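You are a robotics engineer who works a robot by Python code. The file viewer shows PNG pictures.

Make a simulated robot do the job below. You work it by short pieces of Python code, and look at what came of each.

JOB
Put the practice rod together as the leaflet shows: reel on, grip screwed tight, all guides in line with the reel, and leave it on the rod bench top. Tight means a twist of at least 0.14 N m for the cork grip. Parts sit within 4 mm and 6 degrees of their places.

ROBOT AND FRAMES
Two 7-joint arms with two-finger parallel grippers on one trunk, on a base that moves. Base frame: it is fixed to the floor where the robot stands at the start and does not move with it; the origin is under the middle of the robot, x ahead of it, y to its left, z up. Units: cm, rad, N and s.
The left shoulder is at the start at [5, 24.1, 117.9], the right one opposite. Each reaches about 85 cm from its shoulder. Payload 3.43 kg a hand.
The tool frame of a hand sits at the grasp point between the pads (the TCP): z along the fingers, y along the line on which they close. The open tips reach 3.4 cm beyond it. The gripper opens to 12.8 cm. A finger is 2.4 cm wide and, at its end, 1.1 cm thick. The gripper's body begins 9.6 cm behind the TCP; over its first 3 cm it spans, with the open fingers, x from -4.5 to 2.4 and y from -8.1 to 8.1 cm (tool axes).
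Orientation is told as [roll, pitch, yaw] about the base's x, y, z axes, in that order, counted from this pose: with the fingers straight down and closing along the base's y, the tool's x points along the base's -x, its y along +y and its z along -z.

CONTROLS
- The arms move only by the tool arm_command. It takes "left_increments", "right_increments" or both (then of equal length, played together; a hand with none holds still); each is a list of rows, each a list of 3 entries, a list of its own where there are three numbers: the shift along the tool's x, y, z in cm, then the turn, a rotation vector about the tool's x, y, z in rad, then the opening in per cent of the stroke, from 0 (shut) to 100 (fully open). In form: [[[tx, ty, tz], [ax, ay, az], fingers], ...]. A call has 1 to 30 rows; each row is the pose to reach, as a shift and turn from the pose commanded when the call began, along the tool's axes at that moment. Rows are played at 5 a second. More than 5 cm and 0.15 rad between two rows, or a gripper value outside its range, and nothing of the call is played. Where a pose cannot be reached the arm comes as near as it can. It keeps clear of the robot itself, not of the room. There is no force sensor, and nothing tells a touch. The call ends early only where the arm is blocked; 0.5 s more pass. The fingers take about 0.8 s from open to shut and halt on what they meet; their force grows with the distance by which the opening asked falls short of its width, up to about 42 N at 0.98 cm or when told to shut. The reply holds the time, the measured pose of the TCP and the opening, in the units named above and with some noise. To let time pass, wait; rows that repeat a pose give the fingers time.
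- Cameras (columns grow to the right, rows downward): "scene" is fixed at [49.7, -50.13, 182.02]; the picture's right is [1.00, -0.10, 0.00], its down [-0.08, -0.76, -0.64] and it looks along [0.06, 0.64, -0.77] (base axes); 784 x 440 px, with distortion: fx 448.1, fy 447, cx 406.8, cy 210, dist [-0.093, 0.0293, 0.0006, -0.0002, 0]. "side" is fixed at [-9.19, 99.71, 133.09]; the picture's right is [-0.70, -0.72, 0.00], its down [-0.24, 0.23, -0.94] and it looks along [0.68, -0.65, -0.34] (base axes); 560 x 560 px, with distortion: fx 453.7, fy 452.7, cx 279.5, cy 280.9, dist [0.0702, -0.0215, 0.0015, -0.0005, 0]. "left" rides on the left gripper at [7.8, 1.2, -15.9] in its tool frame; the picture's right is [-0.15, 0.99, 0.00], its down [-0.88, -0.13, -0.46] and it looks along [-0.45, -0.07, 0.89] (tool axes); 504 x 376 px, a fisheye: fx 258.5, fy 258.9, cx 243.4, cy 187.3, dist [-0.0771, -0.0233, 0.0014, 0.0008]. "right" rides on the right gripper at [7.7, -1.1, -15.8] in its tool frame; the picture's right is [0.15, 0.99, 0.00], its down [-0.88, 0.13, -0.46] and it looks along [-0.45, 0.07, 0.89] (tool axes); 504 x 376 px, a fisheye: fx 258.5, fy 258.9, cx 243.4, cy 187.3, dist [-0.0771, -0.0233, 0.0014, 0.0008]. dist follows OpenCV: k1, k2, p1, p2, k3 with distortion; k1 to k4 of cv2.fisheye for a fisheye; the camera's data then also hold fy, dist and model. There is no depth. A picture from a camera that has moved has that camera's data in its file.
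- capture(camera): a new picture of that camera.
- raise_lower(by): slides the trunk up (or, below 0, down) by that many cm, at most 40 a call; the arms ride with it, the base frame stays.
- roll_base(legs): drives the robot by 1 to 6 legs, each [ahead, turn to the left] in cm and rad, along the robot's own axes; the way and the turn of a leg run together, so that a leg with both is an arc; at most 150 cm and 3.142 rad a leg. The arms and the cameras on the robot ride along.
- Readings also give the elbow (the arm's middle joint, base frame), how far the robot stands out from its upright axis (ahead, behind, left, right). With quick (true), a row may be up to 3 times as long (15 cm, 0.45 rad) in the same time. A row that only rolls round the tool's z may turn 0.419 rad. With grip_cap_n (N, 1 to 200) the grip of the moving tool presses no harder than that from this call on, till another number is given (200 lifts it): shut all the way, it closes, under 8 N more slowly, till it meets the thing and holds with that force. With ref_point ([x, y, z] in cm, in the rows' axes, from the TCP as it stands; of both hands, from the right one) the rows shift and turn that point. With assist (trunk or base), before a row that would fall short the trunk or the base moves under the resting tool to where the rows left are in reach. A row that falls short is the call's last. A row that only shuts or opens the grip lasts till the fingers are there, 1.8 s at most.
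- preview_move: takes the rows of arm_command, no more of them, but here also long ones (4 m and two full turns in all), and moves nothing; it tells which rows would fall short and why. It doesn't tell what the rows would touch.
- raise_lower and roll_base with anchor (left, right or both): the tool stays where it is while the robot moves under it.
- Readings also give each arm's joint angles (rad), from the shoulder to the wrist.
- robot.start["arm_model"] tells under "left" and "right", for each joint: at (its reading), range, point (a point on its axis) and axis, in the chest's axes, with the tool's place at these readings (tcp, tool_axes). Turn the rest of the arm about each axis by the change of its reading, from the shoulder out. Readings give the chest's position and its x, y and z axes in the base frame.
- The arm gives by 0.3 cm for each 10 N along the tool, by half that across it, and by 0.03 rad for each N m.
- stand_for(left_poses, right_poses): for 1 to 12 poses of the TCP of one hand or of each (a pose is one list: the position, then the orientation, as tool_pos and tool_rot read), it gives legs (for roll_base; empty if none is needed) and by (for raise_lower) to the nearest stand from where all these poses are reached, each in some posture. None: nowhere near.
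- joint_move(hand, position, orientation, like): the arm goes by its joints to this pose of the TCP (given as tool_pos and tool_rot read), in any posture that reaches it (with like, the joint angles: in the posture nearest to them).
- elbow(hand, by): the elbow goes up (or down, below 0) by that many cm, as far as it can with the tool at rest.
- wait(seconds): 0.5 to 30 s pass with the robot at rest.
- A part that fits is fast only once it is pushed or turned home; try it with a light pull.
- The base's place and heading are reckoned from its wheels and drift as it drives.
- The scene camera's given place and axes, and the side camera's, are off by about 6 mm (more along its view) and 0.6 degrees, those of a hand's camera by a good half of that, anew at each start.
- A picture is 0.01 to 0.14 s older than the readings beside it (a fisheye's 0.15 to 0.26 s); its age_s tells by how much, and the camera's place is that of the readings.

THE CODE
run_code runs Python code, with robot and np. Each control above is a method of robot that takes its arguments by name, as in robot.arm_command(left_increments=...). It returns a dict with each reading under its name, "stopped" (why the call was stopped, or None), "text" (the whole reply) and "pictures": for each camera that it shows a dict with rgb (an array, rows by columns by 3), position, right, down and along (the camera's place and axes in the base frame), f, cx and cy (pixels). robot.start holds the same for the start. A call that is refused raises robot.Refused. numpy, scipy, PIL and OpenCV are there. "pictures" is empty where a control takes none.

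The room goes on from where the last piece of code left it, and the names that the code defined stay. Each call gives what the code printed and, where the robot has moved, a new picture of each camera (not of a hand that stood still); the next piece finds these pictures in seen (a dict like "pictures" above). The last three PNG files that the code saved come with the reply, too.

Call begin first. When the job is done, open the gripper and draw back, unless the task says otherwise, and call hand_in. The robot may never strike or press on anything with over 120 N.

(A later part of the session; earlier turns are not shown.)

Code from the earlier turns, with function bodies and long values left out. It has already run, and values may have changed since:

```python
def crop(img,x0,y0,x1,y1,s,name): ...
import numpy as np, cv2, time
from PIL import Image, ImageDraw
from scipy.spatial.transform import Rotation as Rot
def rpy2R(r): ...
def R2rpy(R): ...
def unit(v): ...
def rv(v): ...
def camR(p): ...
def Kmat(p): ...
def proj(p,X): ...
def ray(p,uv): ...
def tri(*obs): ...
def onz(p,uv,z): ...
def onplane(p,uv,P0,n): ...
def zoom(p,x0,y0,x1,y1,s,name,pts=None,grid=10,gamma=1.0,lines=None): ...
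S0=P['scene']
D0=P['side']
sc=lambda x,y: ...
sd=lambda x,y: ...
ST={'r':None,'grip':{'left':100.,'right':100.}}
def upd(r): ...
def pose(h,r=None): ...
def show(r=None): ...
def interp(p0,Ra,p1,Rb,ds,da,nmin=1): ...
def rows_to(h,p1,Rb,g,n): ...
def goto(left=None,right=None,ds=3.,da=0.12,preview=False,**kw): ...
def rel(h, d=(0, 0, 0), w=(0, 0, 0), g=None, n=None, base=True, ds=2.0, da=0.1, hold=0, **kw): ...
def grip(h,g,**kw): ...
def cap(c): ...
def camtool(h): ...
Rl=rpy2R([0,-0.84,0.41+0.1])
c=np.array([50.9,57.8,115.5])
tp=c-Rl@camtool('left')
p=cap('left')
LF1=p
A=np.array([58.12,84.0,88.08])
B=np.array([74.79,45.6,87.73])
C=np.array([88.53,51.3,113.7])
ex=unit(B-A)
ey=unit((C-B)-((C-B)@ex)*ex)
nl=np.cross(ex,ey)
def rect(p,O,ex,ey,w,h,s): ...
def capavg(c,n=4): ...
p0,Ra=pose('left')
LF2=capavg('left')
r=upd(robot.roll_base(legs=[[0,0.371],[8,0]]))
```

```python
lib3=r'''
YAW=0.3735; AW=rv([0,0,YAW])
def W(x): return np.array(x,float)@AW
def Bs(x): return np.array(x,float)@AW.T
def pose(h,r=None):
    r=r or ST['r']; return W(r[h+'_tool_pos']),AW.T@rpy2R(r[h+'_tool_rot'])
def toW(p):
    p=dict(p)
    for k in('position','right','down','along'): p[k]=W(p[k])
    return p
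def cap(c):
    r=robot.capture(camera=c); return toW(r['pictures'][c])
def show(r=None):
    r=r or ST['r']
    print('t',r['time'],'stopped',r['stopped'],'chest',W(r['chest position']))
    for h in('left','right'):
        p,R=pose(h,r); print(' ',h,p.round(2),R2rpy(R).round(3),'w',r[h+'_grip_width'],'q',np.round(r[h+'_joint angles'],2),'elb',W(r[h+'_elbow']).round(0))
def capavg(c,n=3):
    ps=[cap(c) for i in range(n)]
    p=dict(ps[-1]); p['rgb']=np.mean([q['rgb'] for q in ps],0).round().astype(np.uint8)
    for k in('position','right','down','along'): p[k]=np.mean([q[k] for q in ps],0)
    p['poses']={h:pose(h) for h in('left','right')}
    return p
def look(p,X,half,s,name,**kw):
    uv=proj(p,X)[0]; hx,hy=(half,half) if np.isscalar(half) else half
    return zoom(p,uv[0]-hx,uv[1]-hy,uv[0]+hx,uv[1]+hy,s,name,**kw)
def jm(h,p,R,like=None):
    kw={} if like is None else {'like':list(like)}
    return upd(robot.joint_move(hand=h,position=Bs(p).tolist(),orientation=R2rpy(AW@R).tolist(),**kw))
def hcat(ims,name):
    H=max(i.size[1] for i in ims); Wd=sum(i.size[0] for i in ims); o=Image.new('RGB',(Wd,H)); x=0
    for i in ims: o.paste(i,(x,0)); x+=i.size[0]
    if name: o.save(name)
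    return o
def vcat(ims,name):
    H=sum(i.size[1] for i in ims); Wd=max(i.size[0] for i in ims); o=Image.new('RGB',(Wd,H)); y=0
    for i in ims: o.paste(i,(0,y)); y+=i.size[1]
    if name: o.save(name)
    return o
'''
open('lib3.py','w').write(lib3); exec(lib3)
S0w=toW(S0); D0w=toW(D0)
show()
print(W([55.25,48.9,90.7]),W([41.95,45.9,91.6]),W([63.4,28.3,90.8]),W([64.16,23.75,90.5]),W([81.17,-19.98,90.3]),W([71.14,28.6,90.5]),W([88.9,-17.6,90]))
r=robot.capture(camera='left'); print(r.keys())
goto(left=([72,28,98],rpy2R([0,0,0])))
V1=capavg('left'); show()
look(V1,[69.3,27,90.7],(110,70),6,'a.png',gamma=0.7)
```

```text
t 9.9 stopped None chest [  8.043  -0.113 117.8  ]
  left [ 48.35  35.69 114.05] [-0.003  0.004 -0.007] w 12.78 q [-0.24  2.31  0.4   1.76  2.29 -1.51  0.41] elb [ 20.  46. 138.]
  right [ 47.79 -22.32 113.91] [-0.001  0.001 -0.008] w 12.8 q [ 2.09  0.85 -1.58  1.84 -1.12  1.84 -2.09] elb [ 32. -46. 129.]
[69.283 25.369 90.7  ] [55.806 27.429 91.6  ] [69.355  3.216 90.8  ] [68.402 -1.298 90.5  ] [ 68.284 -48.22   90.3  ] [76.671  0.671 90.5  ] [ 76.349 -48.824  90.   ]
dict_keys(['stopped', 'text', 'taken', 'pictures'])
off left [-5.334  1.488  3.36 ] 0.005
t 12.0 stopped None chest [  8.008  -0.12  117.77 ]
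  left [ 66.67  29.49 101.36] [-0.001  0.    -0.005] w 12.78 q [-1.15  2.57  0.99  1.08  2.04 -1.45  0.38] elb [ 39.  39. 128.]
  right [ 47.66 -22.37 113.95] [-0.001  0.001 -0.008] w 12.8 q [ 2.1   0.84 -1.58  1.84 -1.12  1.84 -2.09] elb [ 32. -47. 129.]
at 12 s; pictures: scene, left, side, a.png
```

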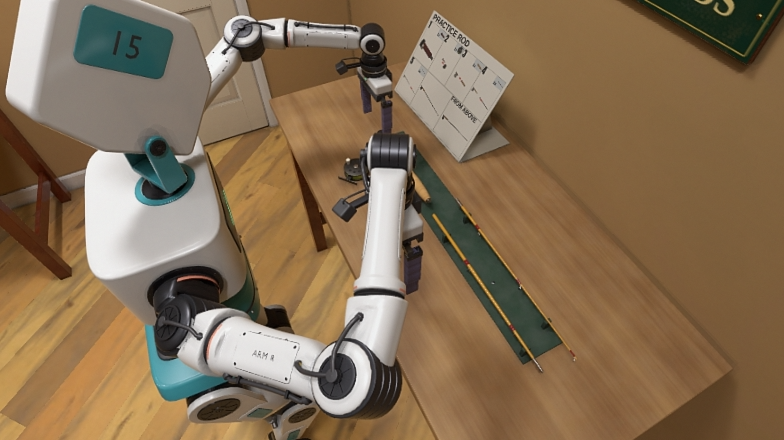

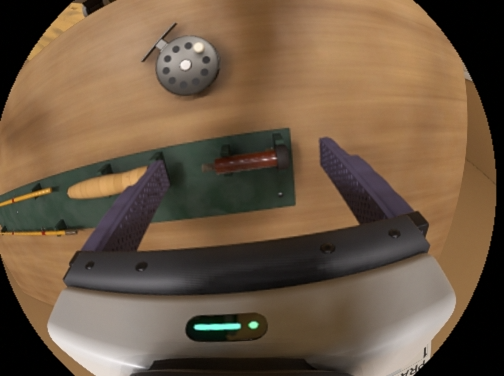

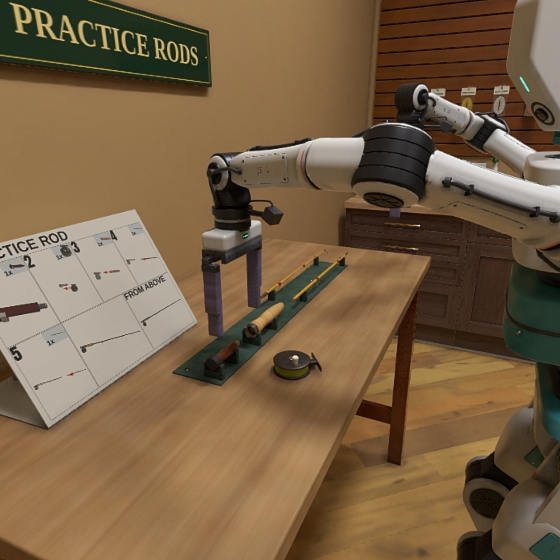

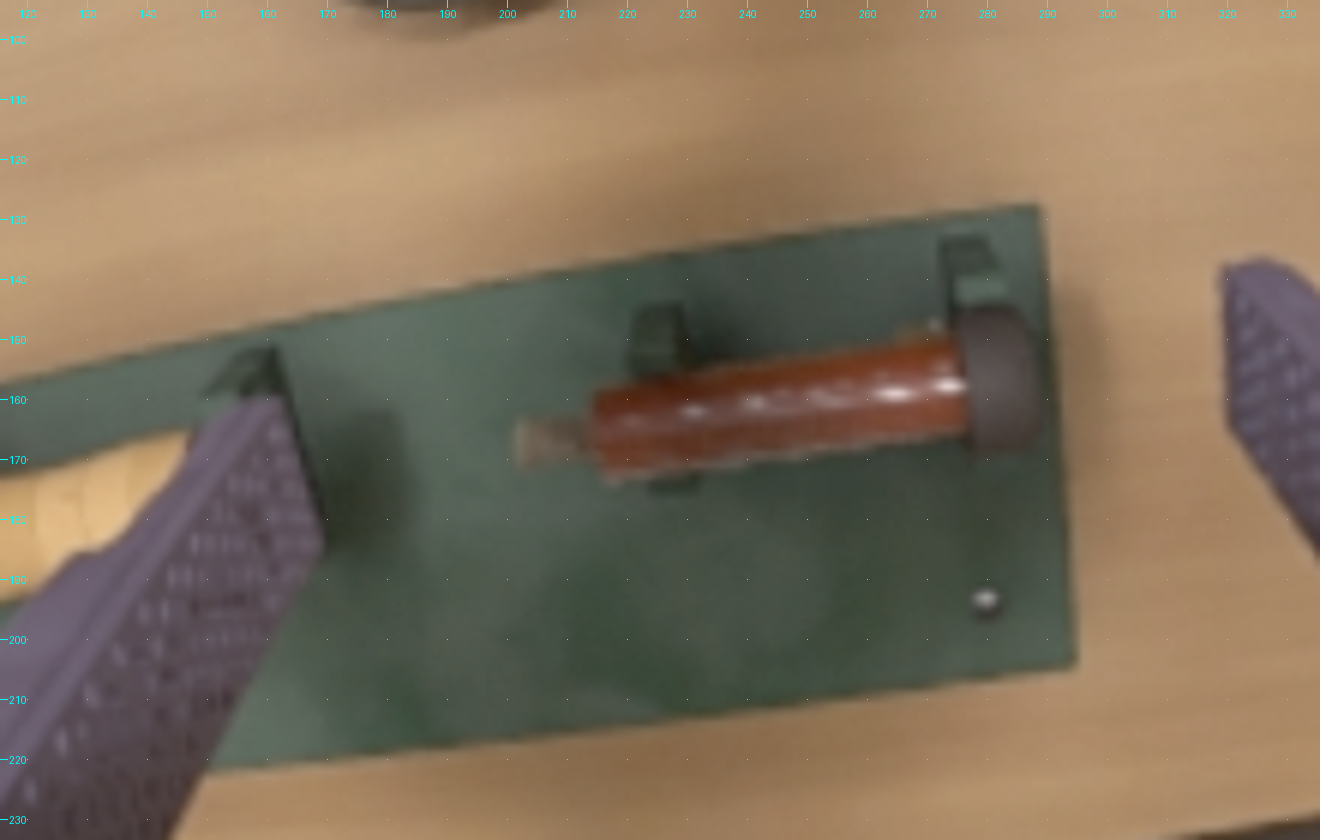

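```python
lib4=r'''
AM=robot.start['arm_model']
def chest(r=None):
    r=r or ST['r']; return W(r['chest position']),AW.T@np.array(r['chest axes']).T
def _rot(a,t):
    K=np.array([[0,-a[2],a[1]],[a[2],0,-a[0]],[-a[1],a[0],0]]); return np.eye(3)+np.sin(t)*K+(1-np.cos(t))*K@K
_M={h:dict(at=np.array(m['at']),rng=np.array(m['range']),pt=np.array(m['point']),ax=np.array([unit(a) for a in m['axis']]),tcp=np.array(m['tcp']),R=Rot.from_matrix(np.array(m['tool_axes']).T).as_matrix()) for h,m in AM.items()}
def fk(h,q,ch=None,full=False):
    m=_M[h]; t,R=ch or chest(); t=t.copy(); R=R.copy(); pts=[];axs=[]
    for i in range(7):
        pts.append(R@m['pt'][i]+t); axs.append(R@m['ax'][i])
        Ri=_rot(m['ax'][i],q[i]-m['at'][i]); t=t+R@(m['pt'][i]-Ri@m['pt'][i]); R=R@Ri
    p=R@m['tcp']+t; Rt=R@m['R']
    return (p,Rt,np.array(pts),np.array(axs)) if full else (p,Rt)
def ik(h,p,R,q0,ch=None,it=80,center=0.3):
    m=_M[h]; q=np.array(q0,float); lo,hi=m['rng'].T; mid=(lo+hi)/2; half=(hi-lo)/2; ch=ch or chest()
    for k in range(it):
        pp,Rt,pts,axs=fk(h,q,ch,True)
        e=np.r_[(np.array(p)-pp)/30,Rot.from_matrix(R@Rt.T).as_rotvec()]
        J=np.r_[np.cross(axs,pp-pts).T/30,axs.T]
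        Ji=J.T@np.linalg.inv(J@J.T+1e-3*np.eye(6))
        dq=Ji@e
        if k<it-15:
            g=-center*((q-mid)/half)**5
            dq=dq+(np.eye(7)-np.linalg.pinv(J)@J)@g
        s=np.abs(dq).max()
        if s>0.3: dq*=0.3/s
        q=np.clip(q+dq,lo,hi)
        if center==0 and np.linalg.norm(e)<1e-4: break
    return q,np.linalg.norm(e)
def margin(h,q):
    lo,hi=_M[h]['rng'].T; return np.minimum(q-lo,hi-q)
def iks(h,p,R,n=25,ch=None,pr=True):
    rs=np.random.RandomState(0); lo,hi=_M[h]['rng'].T; out=[]
    for i in range(n):
        q,e=ik(h,p,R,lo+(hi-lo)*rs.rand(7),ch)
        if e<3e-3 and not any(np.abs(q-o).max()<0.4 for o in out): out.append(q)
    out.sort(key=lambda q:-margin(h,q).min())
    if pr:
        for q in out:
            f=fk(h,q,ch,True); print('  ',h,q.round(2),'margin %.2f'%margin(h,q).min(),'elbow',f[2][3].round(0),'wrist',f[2][5].round(0))
        if not out: print('  none')
    return out
def qn(h): return np.array(ST['r'][h+'_joint angles'])
def Rzx(z,x):
    z=unit(z); x=np.array(x,float); x=unit(x-(x@z)*z); return np.array([x,np.cross(z,x),z]).T
'''
open('lib4.py','w').write(lib4); exec(lib4)
for h in('left','right'): print(fk(h,qn(h))[0],pose(h)[0])
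for yaw in (0,np.pi/2,-np.pi/2):
    print(yaw); iks('left',[69.3,31,93.4],rpy2R([0,0,yaw]))
```

```text
[ 66.746  29.342 101.414] [ 66.666  29.488 101.36 ]
[ 47.666 -22.329 113.995] [ 47.663 -22.373 113.95 ]
0
   left [ 1.53  0.58 -1.52  0.91  1.52 -1.58  0.34] margin 0.43 elbow [ 40.  39. 117.] wrist [ 69.  31. 117.]
   left [ 1.28  0.5  -0.9   0.91  1.03 -1.81  0.27] margin 0.20 elbow [ 40.  37. 111.] wrist [ 69.  31. 117.]
   left [ 1.59  0.58 -1.65  0.91 -1.52  1.53 -2.8 ] margin 0.20 elbow [ 40.  39. 118.] wrist [ 69.  31. 117.]
   left [ 1.62 -0.31  1.71  0.91  1.46  1.5   2.56] margin 0.09 elbow [ 43.  16. 119.] wrist [ 69.  31. 117.]
   left [ 1.52 -0.31  1.49  0.91 -1.49 -1.6  -0.59] margin 0.09 elbow [ 43.  16. 116.] wrist [ 69.  31. 117.]
1.5707963267948966
   left [ 1.6   0.58 -1.67  0.91 -1.5   1.52 -1.23] margin 0.49 elbow [ 40.  39. 118.] wrist [ 69.  31. 117.]
   left [ 1.52  0.58 -1.49  0.91  1.5  -1.59  1.91] margin 0.42 elbow [ 40.  39. 117.] wrist [ 69.  31. 117.]
   left [ 1.33  0.53 -1.03  0.91  1.15 -1.76  1.87] margin 0.25 elbow [ 40.  38. 112.] wrist [ 69.  31. 117.]
   left [ 1.66 -0.3   1.8   0.91  1.38  1.46 -2.15] margin 0.10 elbow [ 43.  16. 120.] wrist [ 69.  31. 117.]
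   left [ 1.52 -0.31  1.49  0.91 -1.49 -1.6   0.98] margin 0.09 elbow [ 43.  16. 116.] wrist [ 69.  31. 117.]
-1.5707963267948966
   left [ 1.6   0.58 -1.67  0.91 -1.5   1.52  1.91] margin 0.49 elbow [ 40.  39. 118.] wrist [ 69.  31. 117.]
   left [ 1.53  0.58 -1.5   0.91  1.51 -1.58 -1.23] margin 0.42 elbow [ 40.  39. 117.] wrist [ 69.  31. 117.]
   left [ 1.48 -0.31  1.39  0.91 -1.41 -1.64 -2.15] margin 0.09 elbow [ 43.  16. 115.] wrist [ 69.  31. 117.]
   left [ 1.61 -0.31  1.69  0.91  1.48  1.51  0.98] margin 0.09 elbow [ 43.  16. 119.] wrist [ 69.  31. 117.]
at 12 s; pictures: none, as the robot has not moved
```

```python
goto(left=([52,30,118],rpy2R([0,0,0])))
show()
q,e=ik('left',[52,30,116],rpy2R([0,0,0.8]),[1.6,0.58,-1.67,0.91,-1.5,1.52,-1.9]); print(q,e)
try:
    r=jm('left',[52,30,116],rpy2R([0,0,0.8]),like=q); show()
except robot.Refused as ex_: print(ex_)
```

```text
off left [0.034 0.357 0.26 ] 0.011
t 14.0 stopped None chest [  8.06   -0.044 117.99 ]
  left [ 52.03  30.36 118.26] [-0.001 -0.01   0.003] w 12.78 q [-0.65  2.28  1.04  1.58  2.13 -1.77  0.64] elb [ 27.  46. 134.]
  right [ 47.69 -22.36 113.92] [-0.001  0.001 -0.008] w 12.8 q [ 2.09  0.85 -1.58  1.84 -1.13  1.83 -2.09] elb [ 32. -47. 129.]
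[ 2.264  0.925 -1.826  1.629 -1.14   1.851 -1.621] 1.1266115792459031e-15
t 20.5 stopped None chest [  8.107  -0.116 117.8  ]
  left [ 52.08  30.02 116.01] [ 0.002 -0.003  0.802] w 12.78 q [ 2.22  0.93 -1.75  1.62 -1.17  1.89 -1.61] elb [ 30.  48. 130.]
  right [ 47.68 -22.36 113.94] [-0.001  0.001 -0.008] w 12.8 q [ 2.09  0.84 -1.58  1.84 -1.12  1.84 -2.09] elb [ 32. -46. 129.]
at 20 s; pictures: scene, left, side
```

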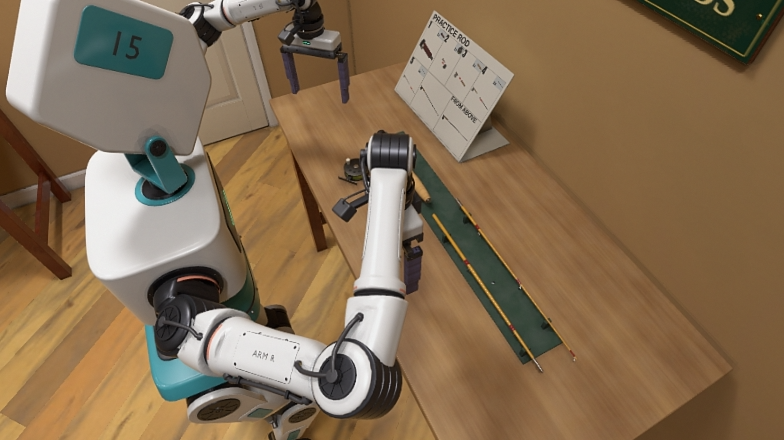

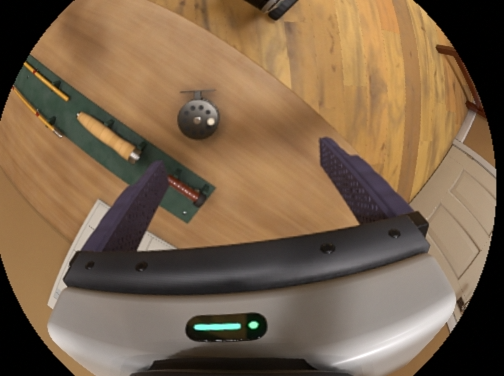

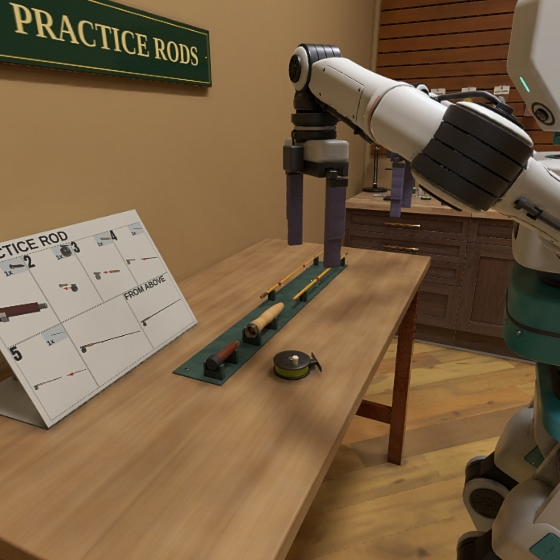

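```python
VL=[V1]
def view(h,p,R,lst):
    r=goto(**{h:(p,R)})
    robot.wait(seconds=0.5)
    v=capavg(h); lst.append(v); return v
for p,rpy in [([64,30,99],[0,0,1.57]),([62,28,100],[0,0,2.7]),([66,30,108],[0,0,0.8]),([66,25,99],[0.5,0,1.57]),([64,22,99],[0,0,0]),([62,26,99],[0,0,-1.2]),([66,30,100],[0,-0.5,0]),([69,30,97],[0,-0.9,0])]:
    R=rpy2R(rpy)
    if rpy[0]: R=rv([rpy[0],0,0])@rpy2R([0,0,rpy[2]])
    view('left',p,R,VL)
show()
vcat([hcat([Image.fromarray(v['rgb']) for v in VL[i:i+3]],None) for i in (0,3,6)],'a.png')
look(VL[-1],[69.3,27,90.7],(110,70),6,'b.png',gamma=0.7)
```

```text
off left [-0.058 -0.336 -0.21 ] 0.005
off left [ 1.011 -2.082  0.16 ] 0.638
off left [ 0.109 -0.261 -0.19 ] 0.01
t 41.7 stopped None chest [  8.173  -0.056 117.59 ]
  left [68.97 30.09 96.84] [ 0.014 -0.904 -0.004] w 12.78 q [ 1.38  1.1  -1.54  1.92 -2.51  0.96 -2.  ] elb [ 29.  51. 115.]
  right [ 47.68 -22.36 113.93] [-0.001  0.001 -0.008] w 12.8 q [ 2.1   0.84 -1.58  1.84 -1.12  1.84 -2.09] elb [ 32. -46. 128.]
at 42 s; pictures: scene, left, side, a.png, b.png
```

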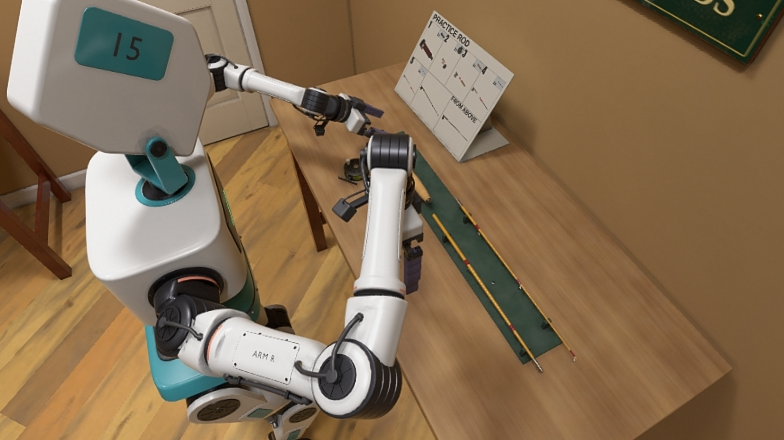

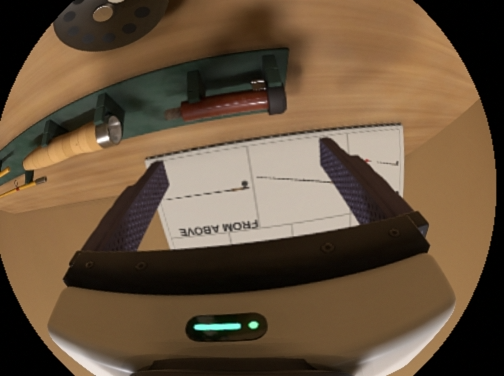

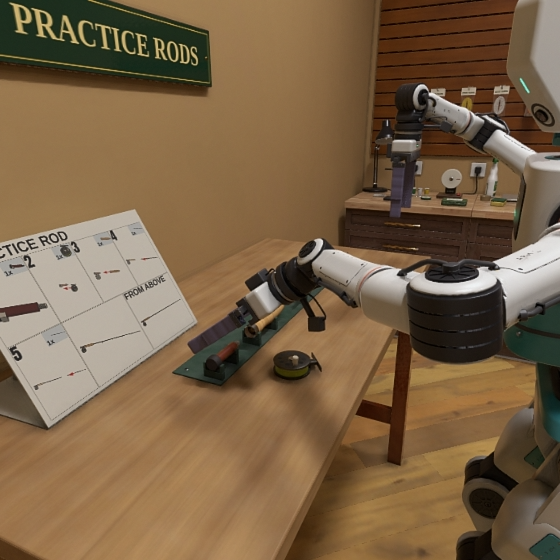

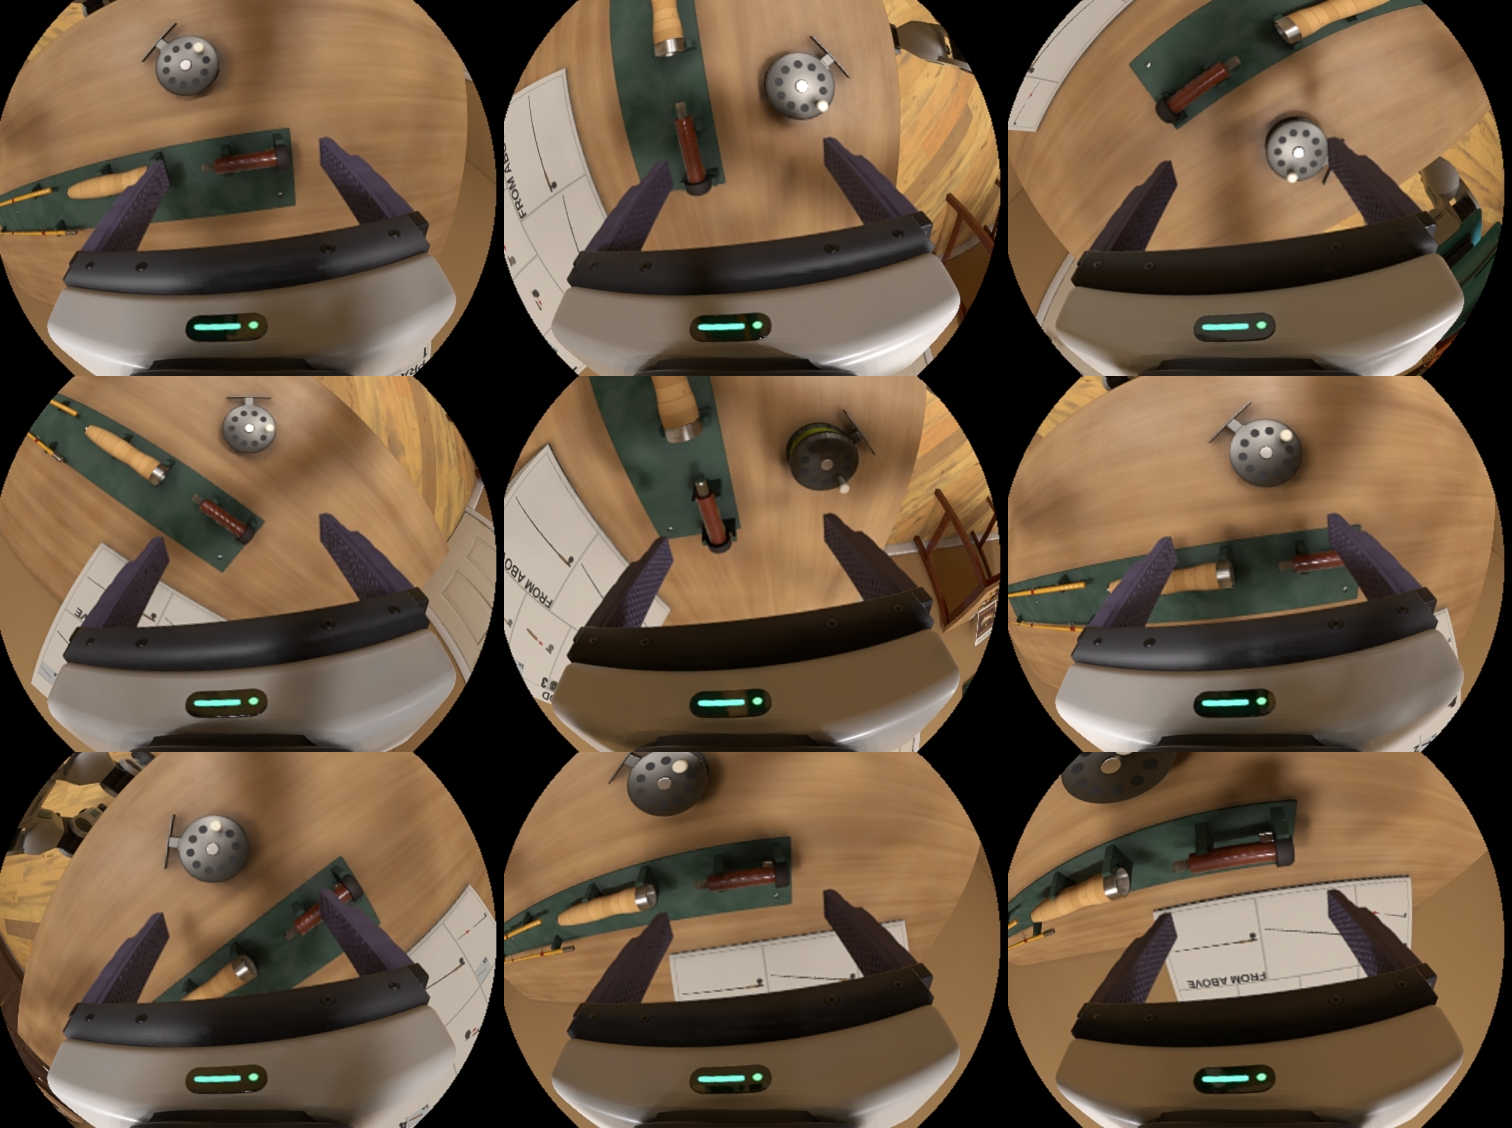

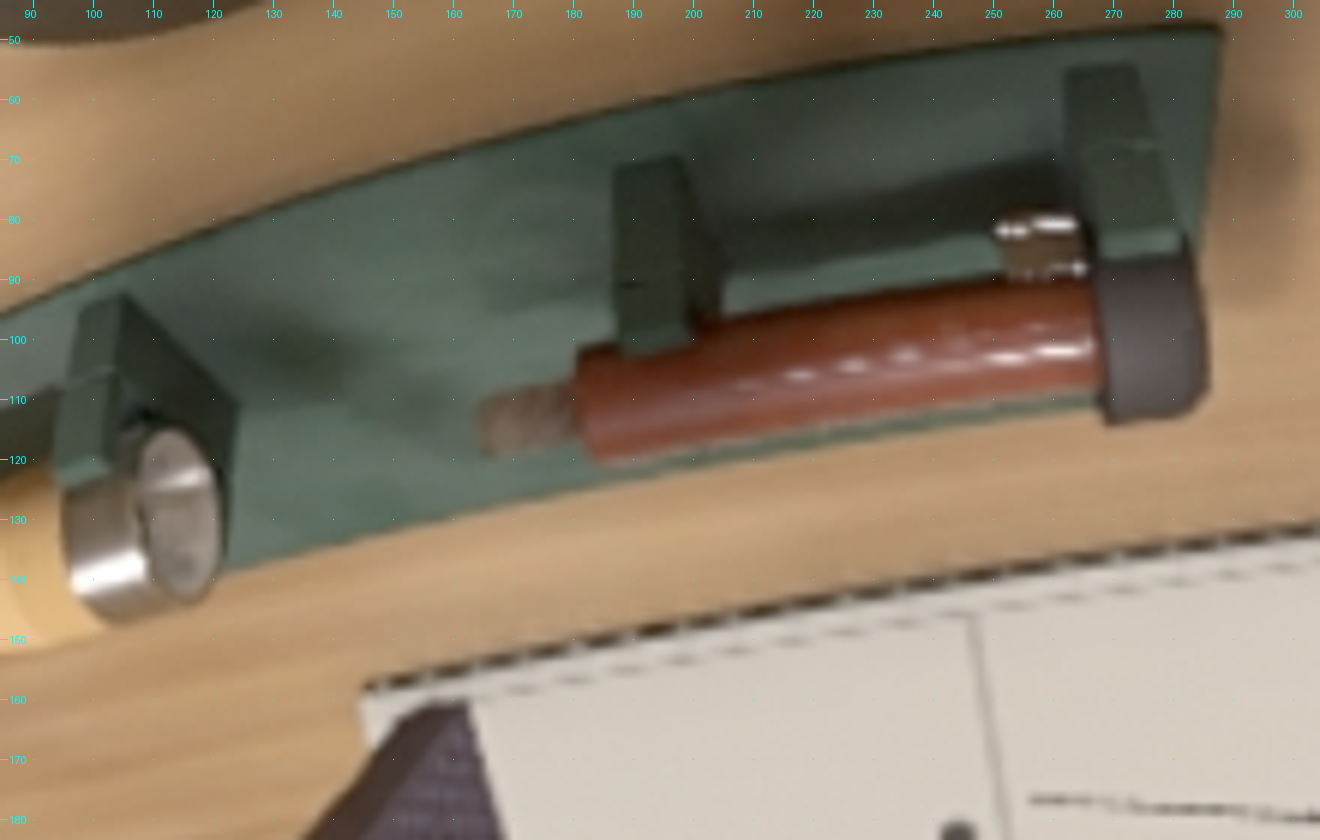

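```python
goto(left=([52,36,112],rpy2R([0,0,0.8])))
s=cap('side'); c=cap('scene')
ctr=chest()[0]
for uv in [(512,200),(507,270),(510,320),(535,380),(505,420),(470,470),(480,540)]:
    d=ray(s,uv); o=s['position']; t=((ctr-o)[:2]@d[:2])/(d[:2]@d[:2]); X=o+t*d; print(uv,X.round(1),np.linalg.norm((X-ctr)[:2]).round(1))
for uv in [(270,310),(290,325),(300,430)]:
    print(onz(c,uv,10))
print(robot.stand_for(left_poses=[list(Bs([69.3,31,93.4]))+list(R2rpy(AW@rpy2R([0,0,1.57])))],right_poses=[list(Bs([55.8,26,91]))+list(R2rpy(AW@rpy2R([0,0,0.8]))),list(Bs([69.3,10,93]))+list(R2rpy(AW@rpy2R([0,0,1.57]))),list(Bs([76.7,-5,93]))+list(R2rpy(AW@rpy2R([0,0,1.57])))])['text'])
zoom(s,380,150,560,560,2.5,'a.png',grid=20)
```

```text
(512, 200) [ 24.1  -0.7 118.3] 16.0
(507, 270) [ 22.8  -0.8 104.6] 14.7
(510, 320) [20.7 -1.  94.1] 12.6
(535, 380) [14.5 -0.9 81.9] 6.3
(505, 420) [18.4 -1.  70.7] 10.2
(470, 470) [23.5 -0.7 55.6] 15.4
(480, 540) [19.2 -1.  36.5] 11.0
[16.002 39.956 10.   ]
[21.56  29.482 10.   ]
[ 11.726 -11.818  10.   ]
legs: [[0.0, 0.785], [21.21, 0.0], [0.0, -0.785]]
by: 0.0
at 45 s; pictures: scene, left, side, a.png
```

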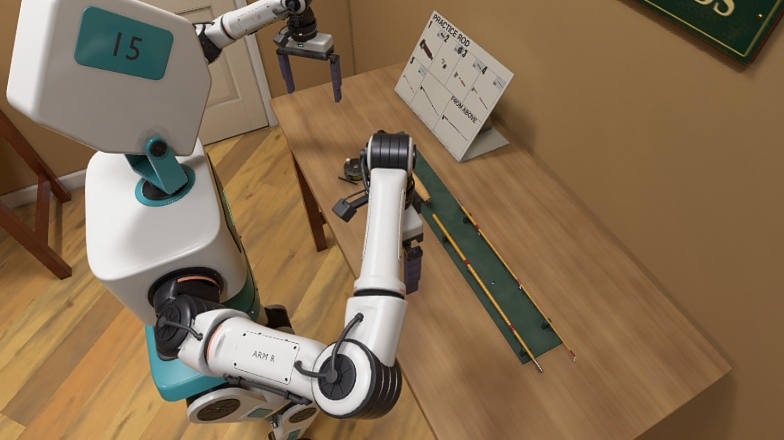

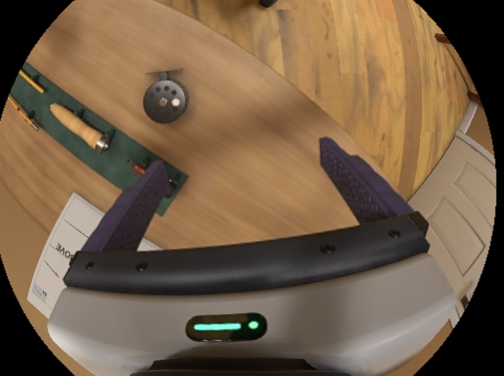

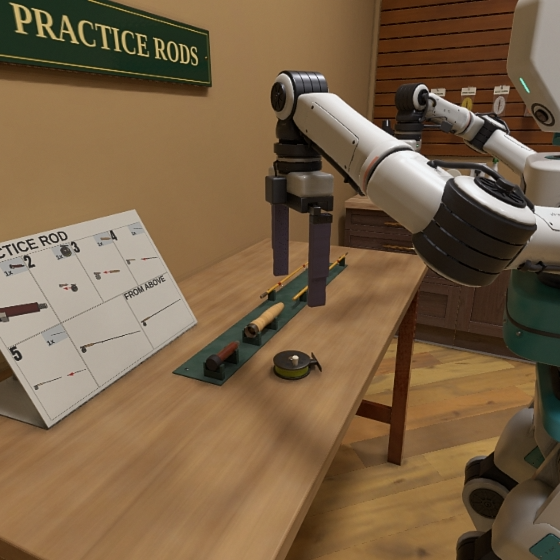

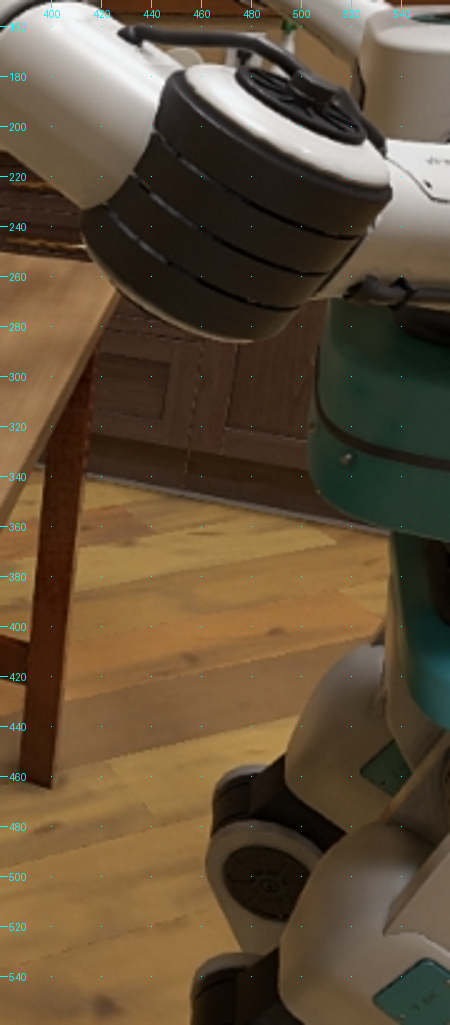

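```python
ch=(np.array([18,10,117.8]),np.eye(3))
zL=unit([1,-1,0]); RLv=Rzx(zL,[0,0,1])
print('L pick'); iks('left',[69.3,31,93.4],rpy2R([0,0,1.57]),ch=ch,n=12)
print('L vertical'); iks('left',[60,12,102],RLv,ch=ch,n=15)
hreel=unit([0.66,0.75,0])
print('R reel pick'); iks('right',[55.8,26,91],Rzx([0,0,-1],-hreel),ch=ch,n=15)
print('R reel insert'); iks('right',np.array([60,12,102])+zL*8,Rzx(-RLv[:,1],-zL),ch=ch,n=15)
print('R cork pick'); iks('right',[69.3,10,92],Rzx([0,0,-1],[0,1,0]),ch=ch,n=15)
print('R cork insert')
for zz in ([1,1,0],[0,1,0]): iks('right',[61,11,114],Rzx(zz,[0,0,-1]),ch=ch,n=15)
print('R screw'); iks('right',[61,11,114],Rzx([0,0,-1],[-1,0,0]),ch=ch,n=15)
```

```text
L pick
   left [ 1.65  0.69 -1.72  1.55 -1.5   1.48 -0.72] margin 0.53 elbow [ 48.  52. 120.] wrist [ 69.  31. 117.]
   left [ 1.59  0.69 -1.63  1.55  1.59 -1.53  2.43] margin 0.48 elbow [ 48.  52. 118.] wrist [ 69.  31. 117.]
L vertical
   left [ 0.6   0.92 -1.24  2.38 -0.62 -0.56 -1.69] margin 0.13 elbow [ 35.  58. 101.] wrist [ 43.  29. 102.]
   left [-0.22  0.08 -0.27  2.38 -2.34  0.74 -0.62] margin 0.13 elbow [18. 36. 87.] wrist [ 43.  29. 102.]
   left [-0.25 -0.06 -0.2   2.38  0.84 -0.85  2.38] margin 0.13 elbow [17. 32. 87.] wrist [ 43.  29. 102.]
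   left [ 0.89  0.95 -1.55  2.38  2.39  0.68  1.69] margin 0.13 elbow [ 38.  58. 105.] wrist [ 43.  29. 102.]
R reel pick
   right [ 1.52 -0.27 -1.62  1.24  1.54 -1.52  0.67] margin 0.13 elbow [ 52.  -4. 116.] wrist [ 56.  26. 115.]
   right [ 1.59 -0.28 -1.7   1.24 -1.51  1.45 -2.47] margin 0.12 elbow [ 52.  -4. 118.] wrist [ 56.  26. 115.]
R reel insert
   right [ 0.19  0.62 -0.59  2.22  0.45 -0.37  1.78] margin 0.29 elbow [ 29. -31.  93.] wrist [ 49. -10. 102.]
   right [ 0.02  0.32 -0.33  2.22  0.84 -0.59  1.17] margin 0.29 elbow [ 26. -23.  88.] wrist [ 49. -10. 102.]
   right [ 1.38  0.92 -1.97  2.22 -0.89 -0.71 -2.58] margin 0.29 elbow [ 43. -38. 113.] wrist [ 49. -10. 102.]
   right [ 0.02  0.32 -0.33  2.22 -2.31  0.59 -1.97] margin 0.29 elbow [ 26. -23.  88.] wrist [ 49. -10. 102.]
R cork pick
   right [ 1.63  0.11 -1.73  1.22 -1.47  1.44 -0.47] margin 0.51 elbow [ 54. -16. 119.] wrist [ 69.  10. 116.]
   right [ 1.53  0.12 -1.58  1.22  1.54 -1.54  2.67] margin 0.33 elbow [ 54. -16. 116.] wrist [ 69.  10. 116.]
R cork insert
   right [ 1.81  0.77 -1.99  2.49  2.83  0.94 -1.21] margin 0.02 elbow [ 46. -34. 123.] wrist [ 44.  -6. 114.]
   right [ 1.16  0.82 -1.33  2.49 -0.07 -0.85  1.33] margin 0.02 elbow [ 44. -35. 109.] wrist [ 44.  -6. 114.]
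   right [ 0.41  0.36 -0.59  2.49  0.33 -0.97  0.34] margin 0.02 elbow [ 36. -24.  92.] wrist [ 44.  -6. 114.]
   right [-1.05  2.5   0.88  2.49 -0.39 -1.03  2.21] margin 0.02 elbow [ 46. -31. 129.] wrist [ 44.  -6. 114.]
   right [ 1.47  0.9  -1.57  1.92 -0.    0.55  1.47] margin 0.59 elbow [ 44. -37. 116.] wrist [ 61. -13. 114.]
   right [ 0.6   0.35 -0.32  1.92  1.81 -1.16 -0.73] margin 0.59 elbow [ 41. -24.  95.] wrist [ 61. -13. 114.]
   right [ 1.9   0.82 -2.11  1.92 -2.51 -0.64 -2.18] margin 0.35 elbow [ 45. -36. 124.] wrist [ 61. -13. 114.]
R screw
   right [ 2.14  0.14 -1.7   1.38 -1.01  1.64 -1.92] margin 0.36 elbow [ 49. -16. 134.] wrist [ 61.  11. 138.]
   right [ 2.07  0.14 -1.6   1.38  2.05 -1.71  1.26] margin 0.30 elbow [ 50. -17. 133.] wrist [ 61.  11. 138.]
at 45 s; pictures: none, as the robot has not moved
```

```python
r=upd(robot.roll_base(legs=[[0,0.79],[14,0],[0,-0.782]])); show(); print(r['robot x, y, heading'])
goto(left=([58,56,112],rpy2R([0,0,1.57])))
show()
```

```text
t 50.4 stopped None chest [ 17.94   10.122 117.65 ]
  left [ 62.27  46.01 112.2 ] [-0.005  0.001  0.785] w 12.78 q [ 1.9   1.09 -1.43  1.64 -1.37  1.99 -1.73] elb [ 39.  60. 123.]
  right [ 57.39 -12.36 114.  ] [ 0.001  0.    -0.019] w 12.8 q [ 2.09  0.84 -1.58  1.84 -1.12  1.84 -2.09] elb [ 41. -37. 129.]
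[12.65, 16.02, 0.356]
t 52.3 stopped None chest [ 17.852  10.006 117.56 ]
  left [ 57.78  56.18 111.93] [ 0.001 -0.001  1.572] w 12.78 q [ 2.13  1.33 -1.66  1.63 -1.4   2.01 -1.21] elb [ 32.  64. 122.]
  right [ 57.38 -12.37 114.01] [ 0.001  0.    -0.019] w 12.8 q [ 2.09  0.84 -1.57  1.84 -1.12  1.84 -2.09] elb [ 41. -36. 129.]
at 52 s; pictures: scene, right, left, side
```

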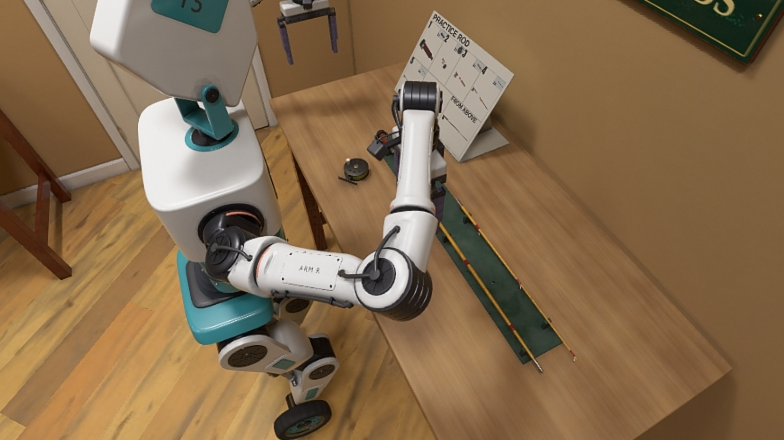

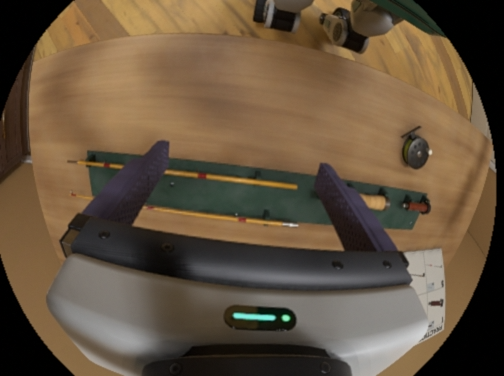

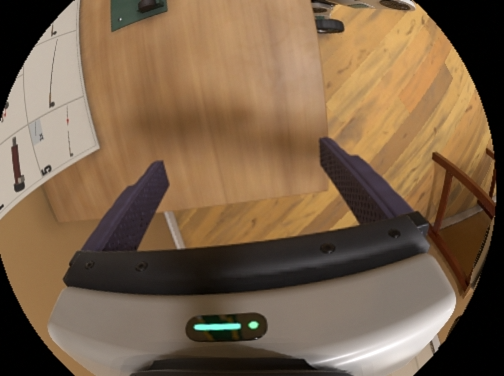

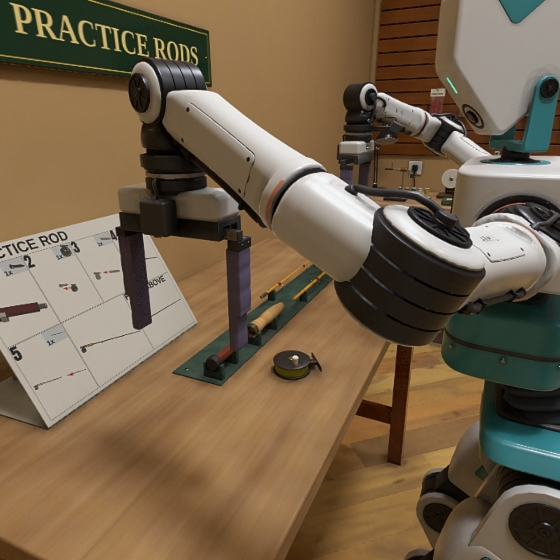

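```python
def safe(left=None,right=None,ds=3.,da=0.12,**kw):
    tg={h:v for h,v in(('left',left),('right',right)) if v is not None}
    n=1
    for h,v in tg.items():
        p0,Ra=pose(h); n=max(n,interp(p0,Ra,np.array(v[0],float),v[1],ds,da)[0])
    args={h+'_increments':rows_to(h,v[0],v[1],v[2] if len(v)>2 else ST['grip'][h],min(n,30)) for h,v in tg.items()}
    t=robot.preview_move(**args)['text']
    if 'every row is in reach' not in t:
        print('PREVIEW:',t); return None
    return goto(left=left,right=right,ds=ds,da=da,**kw)
def view(h,p,R,lst):
    r=safe(**{h:(p,R)})
    if r is None: return None
    upd(robot.wait(seconds=0.5))
    v=capavg(h); lst.append(v); return v
VR=[]
for p,R in [([62,20,108],rpy2R([0,0,0.8])),([62,22,99],rpy2R([0,0,0.6])),([58,24,99],rpy2R([0,0,1.57])),([56,22,99],rpy2R([0,0,2.9])),([58,18,99],rpy2R([0,0,4.2])),([58,18,101],rpy2R([0,0,2.9])),([62,26,99],rv([0.5,0,0])@rpy2R([0,0,1.57])),([64,30,99],rv([0.6,0,0])@rv([0,-0.4,0])@rpy2R([0,0,1.2]))]:
    view('right',p,R,VR)
show()
vcat([hcat([Image.fromarray(v['rgb']) for v in VR[i:i+3]],None) for i in range(0,len(VR),3)],'a.png')
```

```text
off right [-0.323  0.101  0.17 ] 0.008
off right [-0.028 -0.049 -0.43 ] 0.007
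PREVIEW: right hand would fall short: row 7, 8, 9 (row 7: joint 7 at its end (1 is at the shoulder); short by 0.5 cm and 0.087 rad; another posture of the arm reaches the last pose; with assist the robot looks for a place from which the rows are in reach)
PREVIEW: right hand would fall short: row 6, 7, 8, 9, 10, 11, 12, 13, 14, 15, 16, 17, 18, 19, 20 (row 6: joint 7 at its end (1 is at the shoulder); short by 0.2 cm and 0.052 rad; another posture of the arm reaches the last pose; with assist the robot looks for a place from which the rows are in reach)
off right [ 0.284 -0.253  0.22 ] 0.006
PREVIEW: right hand would fall short: row 4, 5 (row 4: the arm would meet the robot's body; short by 1.0 cm and 0.122 rad; another posture of the arm reaches the last pose; with assist the robot looks for a place from which the rows are in reach)
t 69.2 stopped None chest [ 17.956  10.191 117.73 ]
  left [ 57.84  56.21 111.81] [ 0.    -0.003  1.57 ] w 12.78 q [ 2.13  1.33 -1.66  1.63 -1.4   2.01 -1.22] elb [ 32.  64. 123.]
  right [62.17 26.06 98.98] [ 0.    -0.494  1.577] w 12.8 q [ 2.08 -0.1  -2.15  1.4  -0.59  0.69  2.54] elb [ 50. -10. 132.]
at 69 s; pictures: scene, right, side, a.png
```

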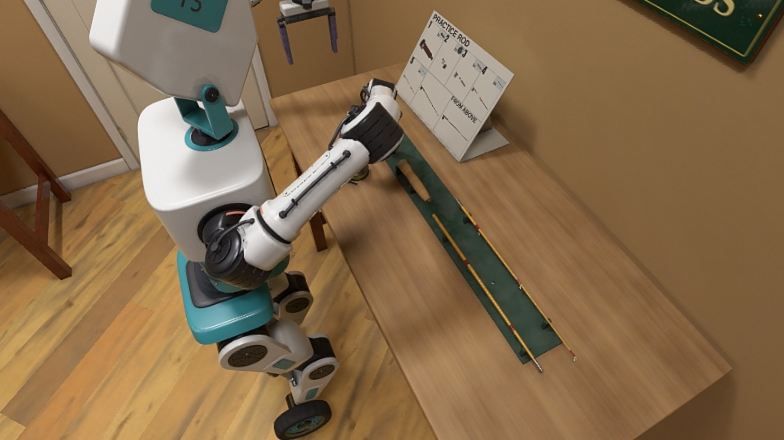

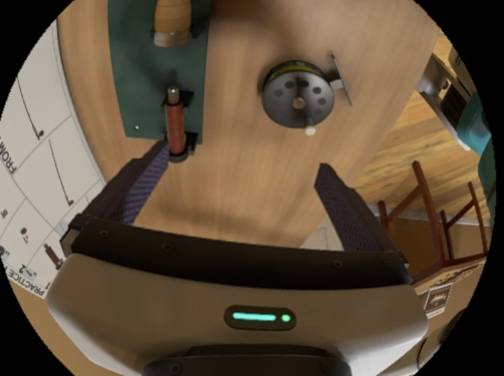

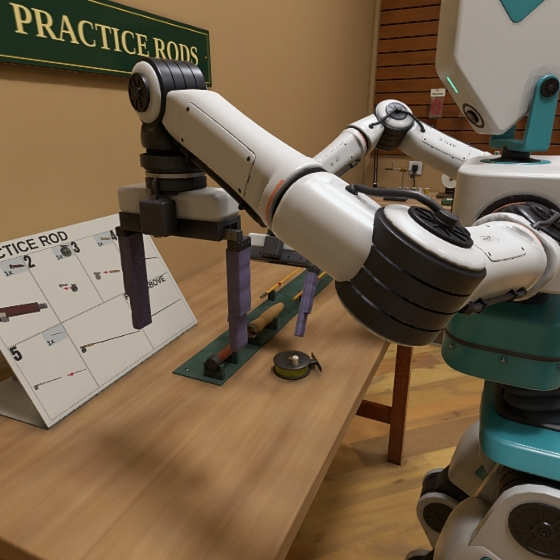

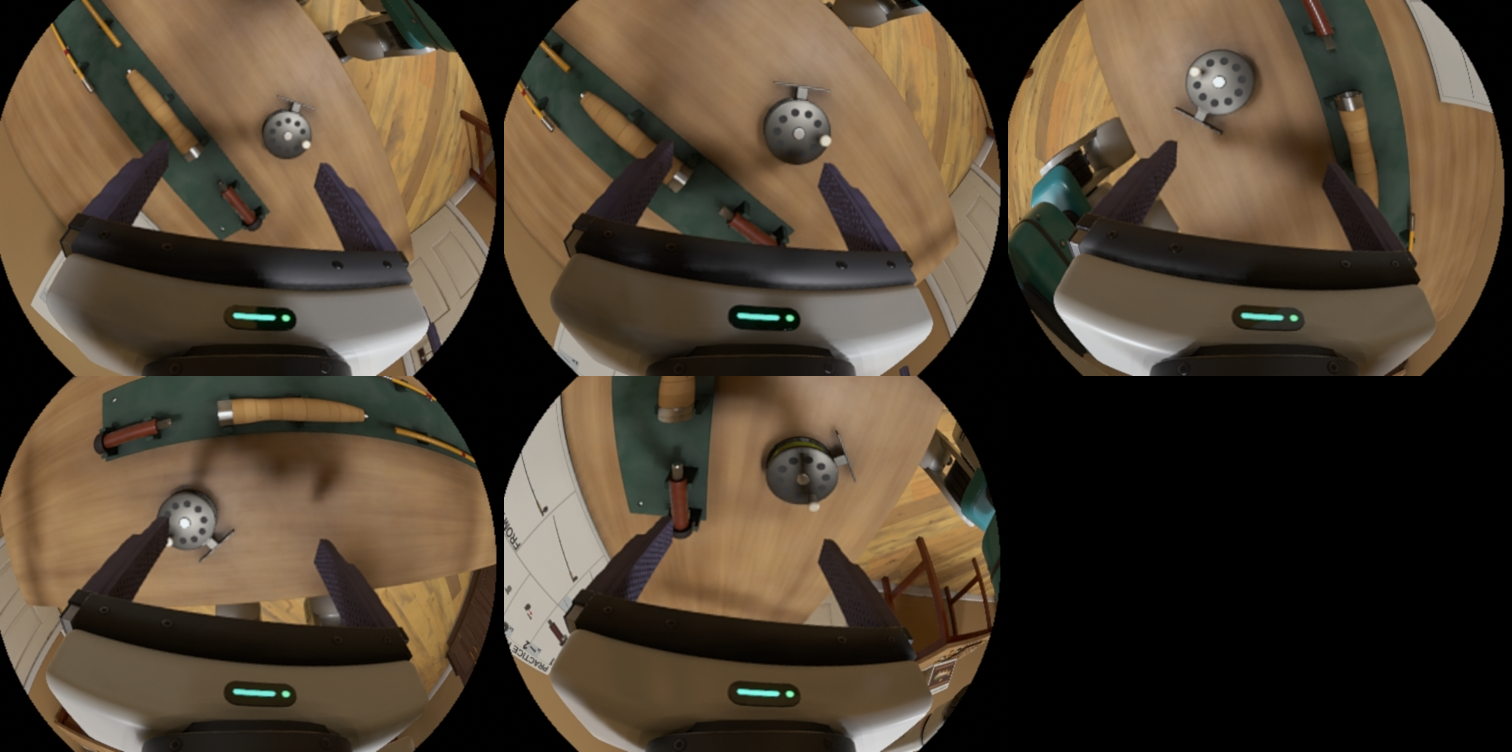

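```python
for p,R in [([58,24,99],rpy2R([0,0,1.8])),([60,22,100],rv([0.0,-0.4,0])@rpy2R([0,0,2.6])),([60,24,104],rpy2R([0,0,3.6])),([64,10,104],rpy2R([0,0,3.6])),([64,-12,108],rpy2R([0,0,3.14]))]:
    view('right',p,R,VR)
VL2=[]
for p,R in [([62,32,106],rpy2R([0,0,1.57])),([62,28,99],rpy2R([0,0,2.6])),([64,26,99],rpy2R([0,0,0.3])),([66,32,99],rpy2R([0,0,1.57]))]:
    view('left',p,R,VL2)
show()
def top(p,cx,cy,z,half,s):
    return rect(p,np.array([cx-half,cy+half,z]),np.array([0,-1.,0]),np.array([1.,0,0]),2*half,2*half,s)
ALL=VL+VL2+VR
ims=[Image.fromarray(top(v,55.8,25.7,89.9,6.5,19)) for v in ALL]
print(len(VL),len(VL2),len(VR))
vcat([hcat(ims[i:i+6],None) for i in range(0,len(ims),6)],'a.png')
```

```text
t 95.2 stopped None chest [ 17.879  10.157 117.6  ]
  left [66.02 31.94 99.09] [0.001 0.001 1.566] w 12.78 q [ 1.84  0.79 -1.78  1.71 -1.39  1.53 -0.66] elb [ 46.  55. 123.]
  right [ 63.86 -12.2  107.85] [0.    0.005 3.138] w 12.8 q [ 2.06  0.75 -1.79  1.68 -1.21  1.65  0.89] elb [ 44. -34. 128.]
9 4 10
at 95 s; pictures: scene, right, left, side, a.png
```

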